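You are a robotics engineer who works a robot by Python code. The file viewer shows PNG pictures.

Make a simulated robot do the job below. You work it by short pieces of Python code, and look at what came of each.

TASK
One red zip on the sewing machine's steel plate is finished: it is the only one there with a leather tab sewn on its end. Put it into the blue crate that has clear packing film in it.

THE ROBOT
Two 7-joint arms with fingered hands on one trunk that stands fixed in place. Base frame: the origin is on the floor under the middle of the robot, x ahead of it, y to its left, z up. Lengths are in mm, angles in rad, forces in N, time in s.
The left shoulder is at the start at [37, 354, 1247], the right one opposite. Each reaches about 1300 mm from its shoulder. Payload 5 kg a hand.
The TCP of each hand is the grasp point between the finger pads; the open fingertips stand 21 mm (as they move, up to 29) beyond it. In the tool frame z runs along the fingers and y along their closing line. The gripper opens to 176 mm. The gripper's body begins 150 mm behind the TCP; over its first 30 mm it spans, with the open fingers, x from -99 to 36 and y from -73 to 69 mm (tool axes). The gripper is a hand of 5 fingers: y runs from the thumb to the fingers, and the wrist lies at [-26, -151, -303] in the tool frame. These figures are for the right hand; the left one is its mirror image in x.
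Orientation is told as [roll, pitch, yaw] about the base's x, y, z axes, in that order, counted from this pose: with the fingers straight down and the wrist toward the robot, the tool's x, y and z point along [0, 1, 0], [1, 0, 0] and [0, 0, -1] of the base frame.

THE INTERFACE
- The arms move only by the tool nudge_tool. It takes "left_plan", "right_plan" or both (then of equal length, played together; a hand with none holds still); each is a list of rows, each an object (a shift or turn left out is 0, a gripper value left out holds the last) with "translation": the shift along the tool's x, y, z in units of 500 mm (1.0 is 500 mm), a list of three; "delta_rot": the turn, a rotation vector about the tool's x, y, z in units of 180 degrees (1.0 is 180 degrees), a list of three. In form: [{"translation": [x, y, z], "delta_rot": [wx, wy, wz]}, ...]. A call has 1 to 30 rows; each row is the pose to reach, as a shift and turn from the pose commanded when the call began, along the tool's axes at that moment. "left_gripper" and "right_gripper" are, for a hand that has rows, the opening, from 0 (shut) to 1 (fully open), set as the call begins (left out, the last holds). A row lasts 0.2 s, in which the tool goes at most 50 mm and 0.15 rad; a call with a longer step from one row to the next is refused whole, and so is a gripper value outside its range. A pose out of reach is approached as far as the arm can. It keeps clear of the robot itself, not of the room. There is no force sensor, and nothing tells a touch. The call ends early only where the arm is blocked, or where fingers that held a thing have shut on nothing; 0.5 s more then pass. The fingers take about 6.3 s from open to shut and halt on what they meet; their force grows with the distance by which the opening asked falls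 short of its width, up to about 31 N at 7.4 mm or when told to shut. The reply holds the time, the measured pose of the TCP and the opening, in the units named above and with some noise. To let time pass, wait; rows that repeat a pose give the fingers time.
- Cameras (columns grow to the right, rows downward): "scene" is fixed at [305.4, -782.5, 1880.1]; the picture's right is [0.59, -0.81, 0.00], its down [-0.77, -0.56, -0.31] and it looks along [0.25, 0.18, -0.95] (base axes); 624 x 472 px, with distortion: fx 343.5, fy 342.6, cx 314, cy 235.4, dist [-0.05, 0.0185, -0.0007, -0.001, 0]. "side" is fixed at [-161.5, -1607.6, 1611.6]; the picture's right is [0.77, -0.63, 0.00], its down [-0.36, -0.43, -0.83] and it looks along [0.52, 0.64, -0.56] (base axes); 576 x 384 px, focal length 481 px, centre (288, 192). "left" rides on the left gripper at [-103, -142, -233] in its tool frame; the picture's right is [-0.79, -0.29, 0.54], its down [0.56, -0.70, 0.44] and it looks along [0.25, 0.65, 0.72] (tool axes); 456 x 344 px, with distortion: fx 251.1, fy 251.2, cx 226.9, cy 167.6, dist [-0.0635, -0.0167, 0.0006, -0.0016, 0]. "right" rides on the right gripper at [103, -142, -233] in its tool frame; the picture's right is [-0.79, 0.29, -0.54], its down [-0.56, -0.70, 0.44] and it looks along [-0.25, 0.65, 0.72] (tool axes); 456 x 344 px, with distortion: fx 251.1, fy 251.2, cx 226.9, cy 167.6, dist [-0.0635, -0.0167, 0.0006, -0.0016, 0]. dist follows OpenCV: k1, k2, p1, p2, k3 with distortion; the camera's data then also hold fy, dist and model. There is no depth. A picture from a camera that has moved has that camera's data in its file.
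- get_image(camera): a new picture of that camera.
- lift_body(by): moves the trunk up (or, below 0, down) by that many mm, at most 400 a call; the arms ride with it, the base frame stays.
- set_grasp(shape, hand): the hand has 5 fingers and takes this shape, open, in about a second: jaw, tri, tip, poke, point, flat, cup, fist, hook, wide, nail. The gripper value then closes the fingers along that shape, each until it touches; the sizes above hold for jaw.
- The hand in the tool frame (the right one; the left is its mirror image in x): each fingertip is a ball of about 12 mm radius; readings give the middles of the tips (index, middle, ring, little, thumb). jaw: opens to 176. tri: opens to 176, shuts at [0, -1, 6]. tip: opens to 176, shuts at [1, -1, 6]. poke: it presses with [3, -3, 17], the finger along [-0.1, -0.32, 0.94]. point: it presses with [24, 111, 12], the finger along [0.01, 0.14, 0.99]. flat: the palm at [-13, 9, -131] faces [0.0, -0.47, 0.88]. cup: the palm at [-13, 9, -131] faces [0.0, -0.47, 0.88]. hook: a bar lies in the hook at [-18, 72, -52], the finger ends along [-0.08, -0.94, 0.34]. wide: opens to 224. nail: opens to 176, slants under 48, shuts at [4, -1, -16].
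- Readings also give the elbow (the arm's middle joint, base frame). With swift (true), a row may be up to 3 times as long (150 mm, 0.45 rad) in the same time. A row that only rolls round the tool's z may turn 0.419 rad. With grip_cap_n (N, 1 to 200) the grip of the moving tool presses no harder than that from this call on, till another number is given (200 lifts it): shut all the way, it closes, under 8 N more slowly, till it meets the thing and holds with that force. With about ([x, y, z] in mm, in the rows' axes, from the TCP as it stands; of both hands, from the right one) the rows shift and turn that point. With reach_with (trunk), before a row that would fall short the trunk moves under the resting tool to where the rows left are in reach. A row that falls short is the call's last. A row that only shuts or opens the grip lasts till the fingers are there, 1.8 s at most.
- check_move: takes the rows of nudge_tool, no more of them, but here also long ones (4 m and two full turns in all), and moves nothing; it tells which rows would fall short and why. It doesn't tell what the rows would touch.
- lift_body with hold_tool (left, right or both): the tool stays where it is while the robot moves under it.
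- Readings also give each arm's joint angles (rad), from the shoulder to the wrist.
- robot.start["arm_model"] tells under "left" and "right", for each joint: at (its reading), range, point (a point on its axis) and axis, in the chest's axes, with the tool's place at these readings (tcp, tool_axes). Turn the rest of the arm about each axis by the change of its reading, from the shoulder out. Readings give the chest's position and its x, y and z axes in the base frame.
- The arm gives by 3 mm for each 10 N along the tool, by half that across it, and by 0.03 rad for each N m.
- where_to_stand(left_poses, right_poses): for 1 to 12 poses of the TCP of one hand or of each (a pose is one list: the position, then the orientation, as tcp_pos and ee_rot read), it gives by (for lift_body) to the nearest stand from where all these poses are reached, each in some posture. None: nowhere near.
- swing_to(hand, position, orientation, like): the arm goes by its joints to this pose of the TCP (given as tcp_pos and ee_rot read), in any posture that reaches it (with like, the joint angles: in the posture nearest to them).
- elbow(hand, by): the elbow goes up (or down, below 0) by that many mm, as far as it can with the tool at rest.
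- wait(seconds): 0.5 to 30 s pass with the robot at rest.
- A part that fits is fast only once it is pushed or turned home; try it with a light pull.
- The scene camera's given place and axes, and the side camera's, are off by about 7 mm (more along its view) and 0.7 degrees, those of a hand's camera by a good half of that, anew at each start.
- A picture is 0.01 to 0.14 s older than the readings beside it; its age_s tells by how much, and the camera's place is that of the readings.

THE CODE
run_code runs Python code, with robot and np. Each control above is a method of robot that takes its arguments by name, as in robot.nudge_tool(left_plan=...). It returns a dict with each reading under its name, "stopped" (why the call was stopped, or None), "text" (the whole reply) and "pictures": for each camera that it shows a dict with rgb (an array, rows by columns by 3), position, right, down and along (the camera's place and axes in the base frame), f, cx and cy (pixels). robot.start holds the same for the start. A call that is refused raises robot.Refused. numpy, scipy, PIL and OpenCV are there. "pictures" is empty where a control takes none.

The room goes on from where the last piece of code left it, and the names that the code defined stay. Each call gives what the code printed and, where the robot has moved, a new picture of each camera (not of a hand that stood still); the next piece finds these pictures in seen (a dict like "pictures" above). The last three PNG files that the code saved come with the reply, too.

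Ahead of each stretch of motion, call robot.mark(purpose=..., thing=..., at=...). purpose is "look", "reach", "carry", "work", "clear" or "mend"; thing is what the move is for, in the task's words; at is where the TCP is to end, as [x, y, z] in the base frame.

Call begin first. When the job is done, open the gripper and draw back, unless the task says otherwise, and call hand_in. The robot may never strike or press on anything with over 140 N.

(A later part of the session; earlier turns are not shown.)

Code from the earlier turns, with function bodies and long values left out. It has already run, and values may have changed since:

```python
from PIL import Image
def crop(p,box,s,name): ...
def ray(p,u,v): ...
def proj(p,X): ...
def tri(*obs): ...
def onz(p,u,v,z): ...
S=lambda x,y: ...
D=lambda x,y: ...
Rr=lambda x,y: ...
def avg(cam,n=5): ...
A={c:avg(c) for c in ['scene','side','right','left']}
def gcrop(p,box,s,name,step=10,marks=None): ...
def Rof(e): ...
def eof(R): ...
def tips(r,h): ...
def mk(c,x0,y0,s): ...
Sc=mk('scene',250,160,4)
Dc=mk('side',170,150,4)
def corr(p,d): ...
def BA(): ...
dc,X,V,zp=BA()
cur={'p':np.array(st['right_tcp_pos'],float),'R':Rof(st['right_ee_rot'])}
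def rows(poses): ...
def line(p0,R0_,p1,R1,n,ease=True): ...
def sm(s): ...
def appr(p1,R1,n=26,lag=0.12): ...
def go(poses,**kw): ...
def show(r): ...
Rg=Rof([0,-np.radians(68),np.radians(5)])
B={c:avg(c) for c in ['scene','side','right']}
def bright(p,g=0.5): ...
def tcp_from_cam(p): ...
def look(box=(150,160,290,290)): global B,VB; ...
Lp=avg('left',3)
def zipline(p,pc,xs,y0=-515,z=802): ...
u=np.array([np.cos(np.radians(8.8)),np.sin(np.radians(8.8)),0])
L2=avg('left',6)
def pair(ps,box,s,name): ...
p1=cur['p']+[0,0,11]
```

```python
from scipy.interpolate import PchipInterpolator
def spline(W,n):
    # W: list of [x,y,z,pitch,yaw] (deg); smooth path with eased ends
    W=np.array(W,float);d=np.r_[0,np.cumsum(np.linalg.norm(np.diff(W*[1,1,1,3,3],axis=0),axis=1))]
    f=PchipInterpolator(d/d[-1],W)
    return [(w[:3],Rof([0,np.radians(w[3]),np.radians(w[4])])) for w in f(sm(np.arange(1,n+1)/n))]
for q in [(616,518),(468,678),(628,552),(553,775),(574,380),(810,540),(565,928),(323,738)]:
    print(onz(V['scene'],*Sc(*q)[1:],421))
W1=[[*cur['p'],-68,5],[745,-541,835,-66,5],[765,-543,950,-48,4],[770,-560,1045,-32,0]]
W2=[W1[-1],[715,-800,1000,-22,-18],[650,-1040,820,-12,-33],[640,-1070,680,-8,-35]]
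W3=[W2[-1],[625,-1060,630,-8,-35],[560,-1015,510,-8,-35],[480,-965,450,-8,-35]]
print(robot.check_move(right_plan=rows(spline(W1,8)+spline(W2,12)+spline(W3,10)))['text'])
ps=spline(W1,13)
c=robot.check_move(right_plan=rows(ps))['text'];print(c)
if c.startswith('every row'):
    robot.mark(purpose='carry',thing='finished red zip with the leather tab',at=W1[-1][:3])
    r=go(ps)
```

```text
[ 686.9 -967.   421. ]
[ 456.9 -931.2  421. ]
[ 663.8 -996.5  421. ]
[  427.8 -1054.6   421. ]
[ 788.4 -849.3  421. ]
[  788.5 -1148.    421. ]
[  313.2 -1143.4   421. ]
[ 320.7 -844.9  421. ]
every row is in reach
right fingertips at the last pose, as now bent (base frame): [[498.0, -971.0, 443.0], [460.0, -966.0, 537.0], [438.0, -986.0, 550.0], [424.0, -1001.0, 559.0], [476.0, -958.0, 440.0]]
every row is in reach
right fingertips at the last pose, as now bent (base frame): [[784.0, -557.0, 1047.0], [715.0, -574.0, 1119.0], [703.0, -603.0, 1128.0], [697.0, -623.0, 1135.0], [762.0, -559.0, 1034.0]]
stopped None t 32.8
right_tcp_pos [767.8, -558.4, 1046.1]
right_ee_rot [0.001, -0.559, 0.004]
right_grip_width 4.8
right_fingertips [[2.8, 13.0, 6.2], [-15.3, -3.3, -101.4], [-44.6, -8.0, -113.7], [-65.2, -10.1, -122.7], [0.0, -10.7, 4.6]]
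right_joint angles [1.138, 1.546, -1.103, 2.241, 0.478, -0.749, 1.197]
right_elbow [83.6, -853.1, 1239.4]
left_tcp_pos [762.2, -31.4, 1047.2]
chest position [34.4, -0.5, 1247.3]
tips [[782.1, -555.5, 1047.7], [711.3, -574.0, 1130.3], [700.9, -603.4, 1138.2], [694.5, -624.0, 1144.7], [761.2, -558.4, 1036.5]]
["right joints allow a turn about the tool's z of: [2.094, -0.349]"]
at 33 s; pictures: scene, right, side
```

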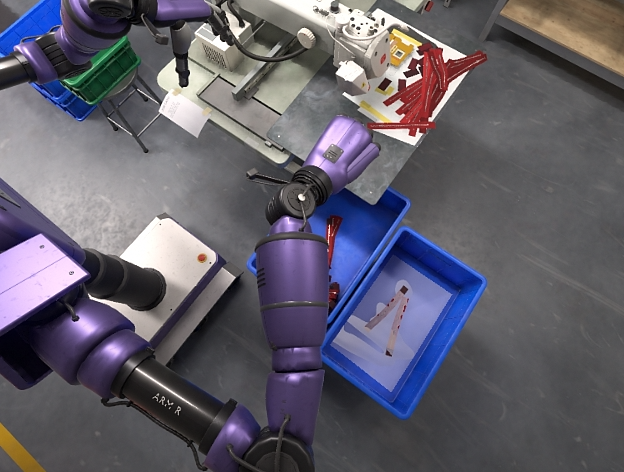

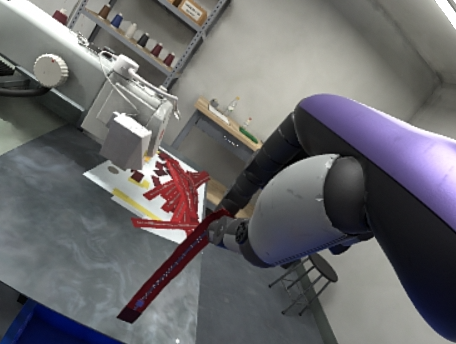

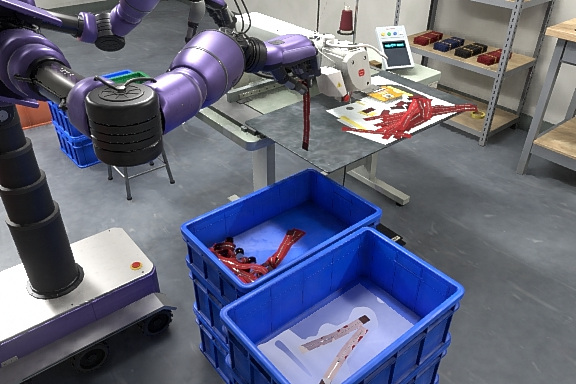

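```python
W2=[[*cur['p'],-32,0],[735,-720,1040,-26,-12],[665,-980,900,-15,-29],[640,-1060,690,-8,-35]]
W3=[W2[-1],[628,-1052,635,-8,-35],[565,-1015,515,-6,-35],[485,-975,452,-4,-35]]
c=robot.check_move(right_plan=rows(spline(W2,20)+spline(W3,10)))['text'];print(c)
ps=spline(W2,26)
print(max(np.linalg.norm(a[0]-b[0]) for a,b in zip(ps,ps[1:])))
if c.startswith('every row'):
    robot.mark(purpose='carry',thing='finished red zip, to the blue crate with clear packing film',at=W2[-1][:3])
    r=go(ps)
```

```text
every row is in reach
right fingertips at the last pose, as now bent (base frame): [[503.0, -979.0, 444.0], [472.0, -980.0, 550.0], [451.0, -1002.0, 562.0], [437.0, -1017.0, 571.0], [481.0, -968.0, 443.0]]
43.569364050858695
stopped None t 41.9
right_tcp_pos [644.9, -1059.4, 686.7]
right_ee_rot [0.005, -0.143, -0.609]
right_grip_width 4.8
right_fingertips [[2.8, 13.0, 6.2], [-15.3, -3.3, -101.4], [-44.6, -8.0, -113.7], [-65.2, -10.1, -122.7], [0.0, -10.7, 4.6]]
right_joint angles [0.862, 1.532, -1.363, 1.349, 0.841, -0.361, 1.091]
right_elbow [81.5, -852.9, 1210.5]
left_tcp_pos [762.2, -31.3, 1047.2]
chest position [34.4, -0.4, 1247.3]
tips [[657.8, -1064.9, 682.4], [621.3, -1062.2, 786.5], [599.3, -1082.7, 797.9], [584.7, -1097.7, 806.4], [636.8, -1053.7, 680.6]]
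["right joints allow a turn about the tool's z of: [2.094, 0.0]"]
at 42 s; pictures: scene, right, side
```

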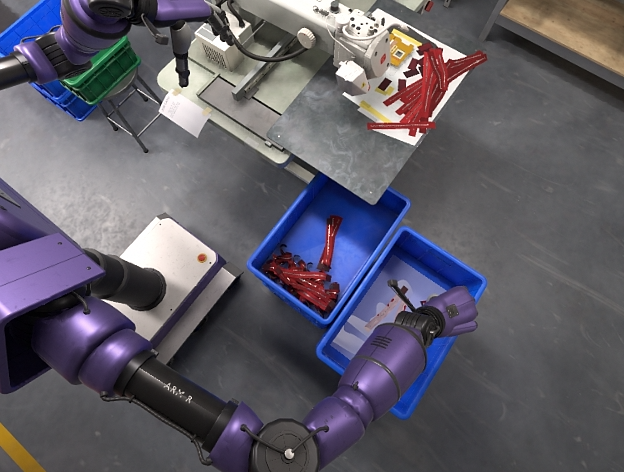

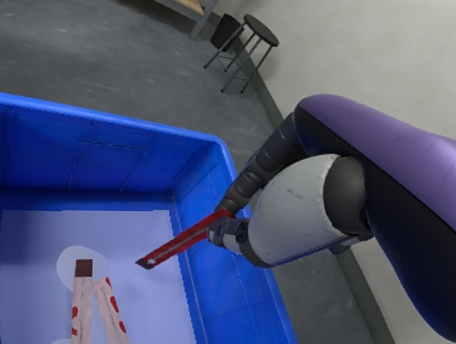

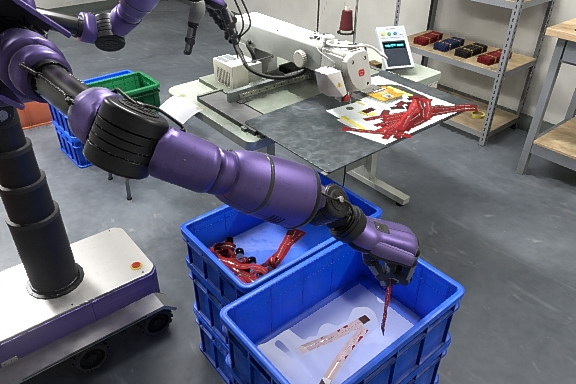

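```python
Cr=corr(seen['right'],dc['right']);Cs=corr(seen['side'],dc['side'])
fl=tri((Cr,84,267.5),(V['scene'],*Sc(616,518)[1:]),(V['side'],*Dc(778,677)[1:]));print('floor tab',fl)
print('film corner',tri((Cr,168,210),(V['scene'],*Sc(810,540)[1:])))
print('hanging tab',tri((Cr,141,266),(Cs,383,334)))
zf=fl[0][2]
W3=[[*cur['p'],-8,-35],[622,-1049,640,-8,-35],[550,-1012,560,-6,-35],[490,-983,zf+34,-4,-35]]
ps=spline(W3,14)
c=robot.check_move(right_plan=rows(ps))['text'];print(c)
if c.startswith('every row') and 410<zf<432:
    robot.mark(purpose='carry',thing='finished red zip, onto the film in the blue crate',at=[float(a) for a in W3[-1][:3]])
    r=go(ps)
```

```text
floor tab (array([ 684.3, -967.9,  423.1]), [3.1, 2.3, 1.3])
film corner (array([  792.3, -1151.6,   407.7]), [0.7, 0.7])
hanging tab (array([  667.3, -1057. ,   446.9]), [2.2, 2.2])
every row is in reach
right fingertips at the last pose, as now bent (base frame): [[508.0, -988.0, 449.0], [477.0, -988.0, 555.0], [456.0, -1010.0, 567.0], [442.0, -1025.0, 576.0], [486.0, -976.0, 448.0]]
stopped None t 47.6
right_tcp_pos [495.2, -983.2, 453.6]
right_ee_rot [0.007, -0.072, -0.606]
right_grip_width 4.8
right_fingertips [[2.8, 13.0, 6.2], [-15.3, -3.3, -101.4], [-44.6, -8.0, -113.7], [-65.2, -10.1, -122.7], [0.0, -10.7, 4.6]]
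right_joint angles [0.44, 1.401, -1.384, 1.337, -0.276, -0.321, 2.318]
right_elbow [88.9, -839.6, 1138.7]
left_tcp_pos [762.1, -31.3, 1047.3]
chest position [34.2, -0.4, 1247.7]
tips [[507.8, -988.5, 448.4], [477.4, -990.3, 554.4], [456.1, -1011.3, 566.1], [442.1, -1026.7, 574.8], [486.7, -977.3, 448.2]]
["right joints allow a turn about the tool's z of: [2.443, -0.175]"]
at 48 s; pictures: scene, right, side
```

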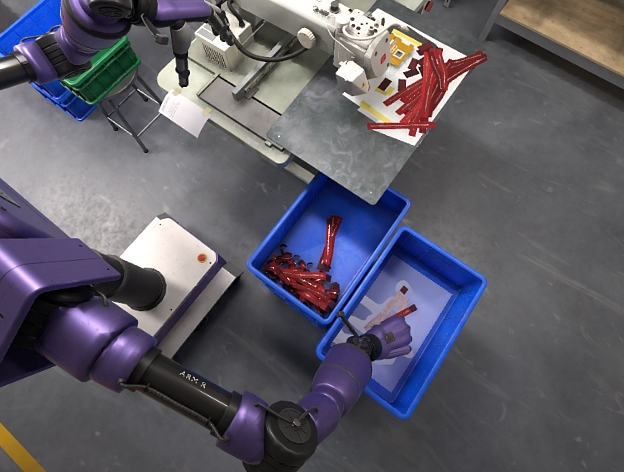

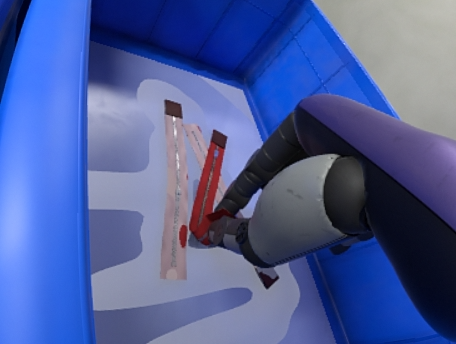

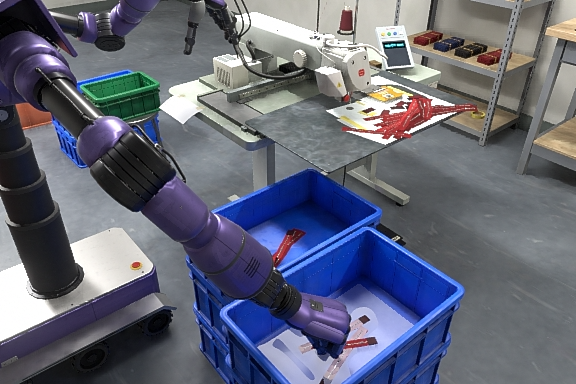

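```python
p0=cur['p'].copy();R_=cur['R'];p1=np.array([500,-975,790.])
ps=line(p0,R_,p1,R_,12)
c=robot.check_move(right_plan=rows(ps))['text'];print(c)
robot.mark(purpose='clear',thing='finished red zip in the blue crate with film',at=p1.tolist())
if c.startswith('every row'):
    r=go([(p0,R_)]*3+ps,right_gripper=0.55)
E={c:avg(c,4) for c in ['scene','side','right']}
pair([A['scene'],E['scene']],(250,0,500,230),3,'a.png')
pair([A['side'],E['side']],(220,220,470,384),3,'b.png')
gcrop(E['right'],(0,120,300,344),4,'c.png')
```

```text
every row is in reach
right fingertips at the last pose, as now bent (base frame): [[516.0, -980.0, 782.0], [484.0, -981.0, 888.0], [464.0, -1002.0, 900.0], [450.0, -1018.0, 909.0], [494.0, -969.0, 781.0]]
stopped None t 52.6
right_tcp_pos [503.7, -975.0, 787.8]
right_ee_rot [0.006, -0.072, -0.607]
right_grip_width 96.6
right_fingertips [[0.0, 61.2, 6.5], [-15.7, -6.8, -82.7], [-44.4, -12.2, -97.3], [-63.9, -15.0, -107.8], [-0.2, -62.0, 5.0]]
right_joint angles [0.497, 1.939, -1.152, 1.841, 0.674, -0.367, 1.485]
right_elbow [-11.1, -830.2, 1381.6]
left_tcp_pos [762.3, -31.3, 1047.1]
chest position [34.5, -0.4, 1247.0]
tips [[554.2, -1010.1, 785.7], [484.0, -981.0, 869.7], [462.3, -1001.0, 883.7], [448.2, -1015.1, 893.9], [453.1, -940.1, 778.4]]
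["right joints allow a turn about the tool's z of: [2.443, -6.283]"]
at 53 s; pictures: scene, right, side, a.png, b.png, c.png
```

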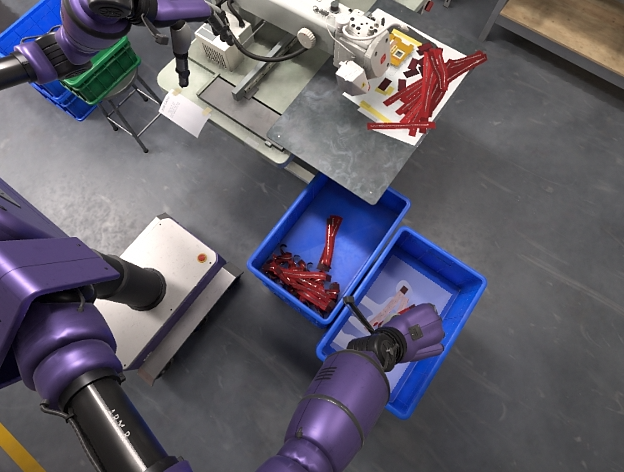

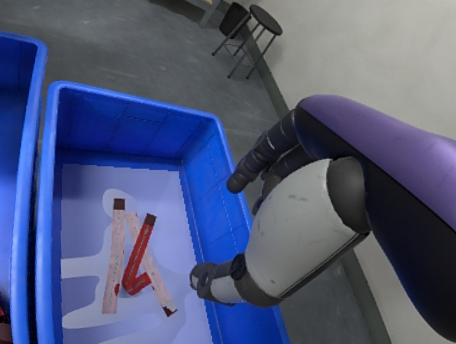

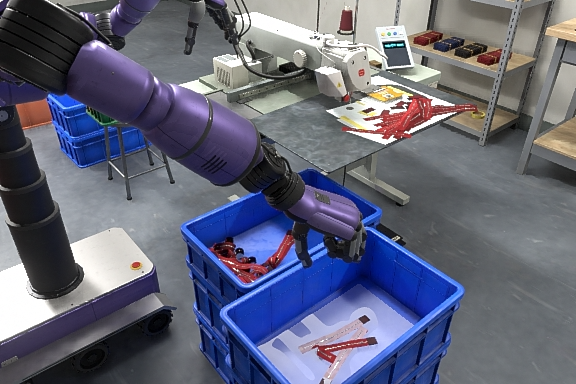

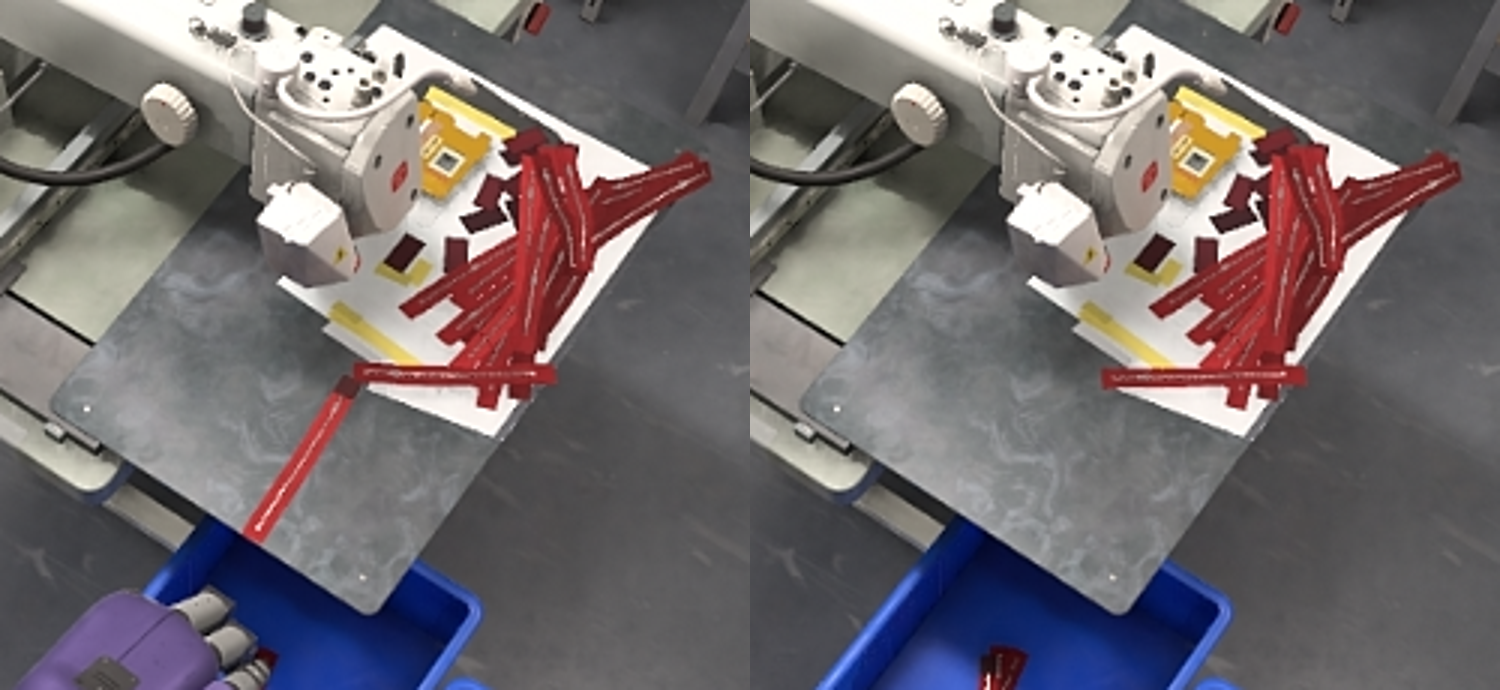

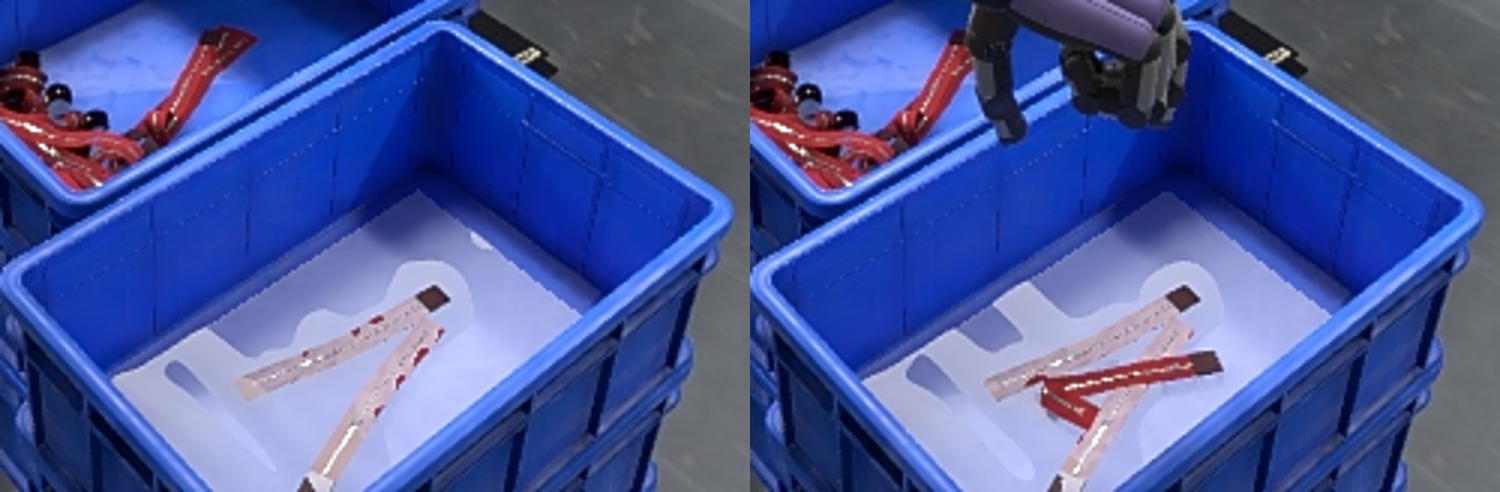

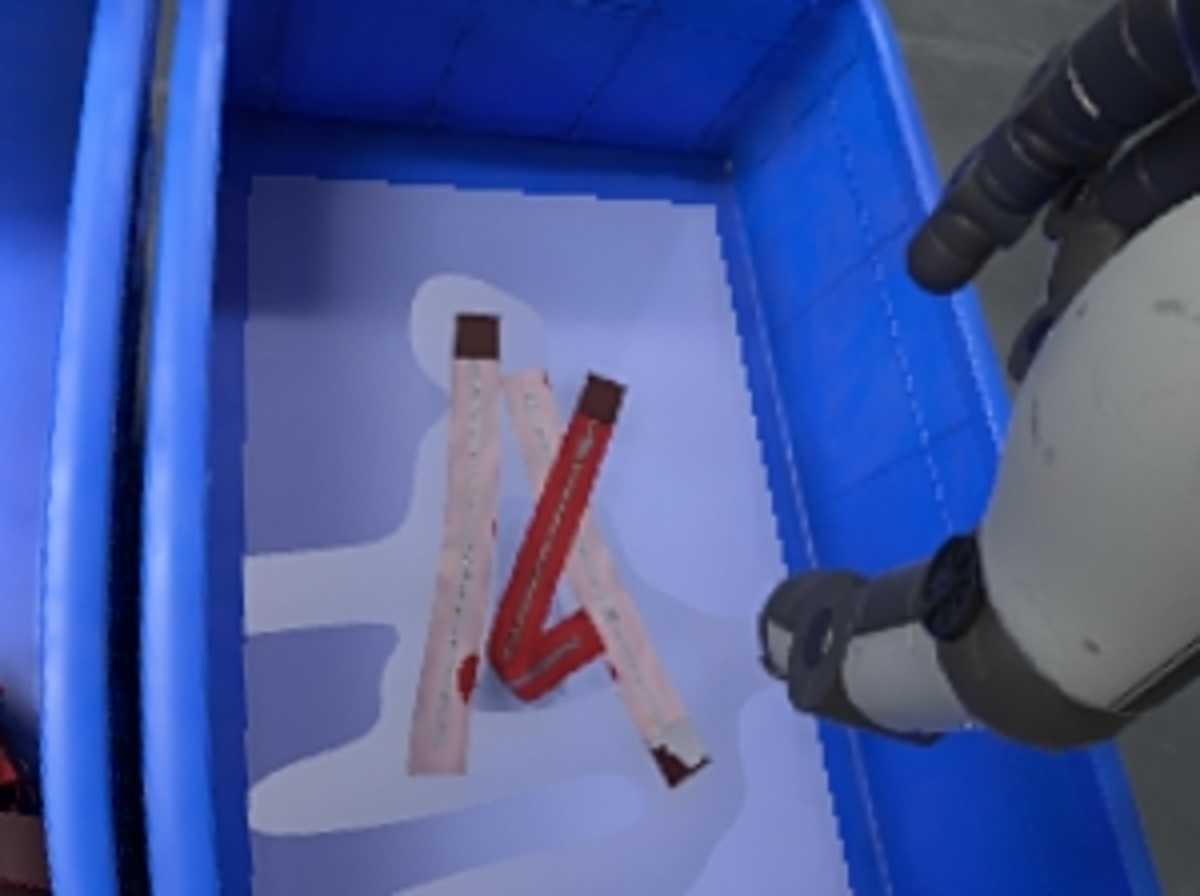

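Request:
hand_in()

```text
Handed in.
```

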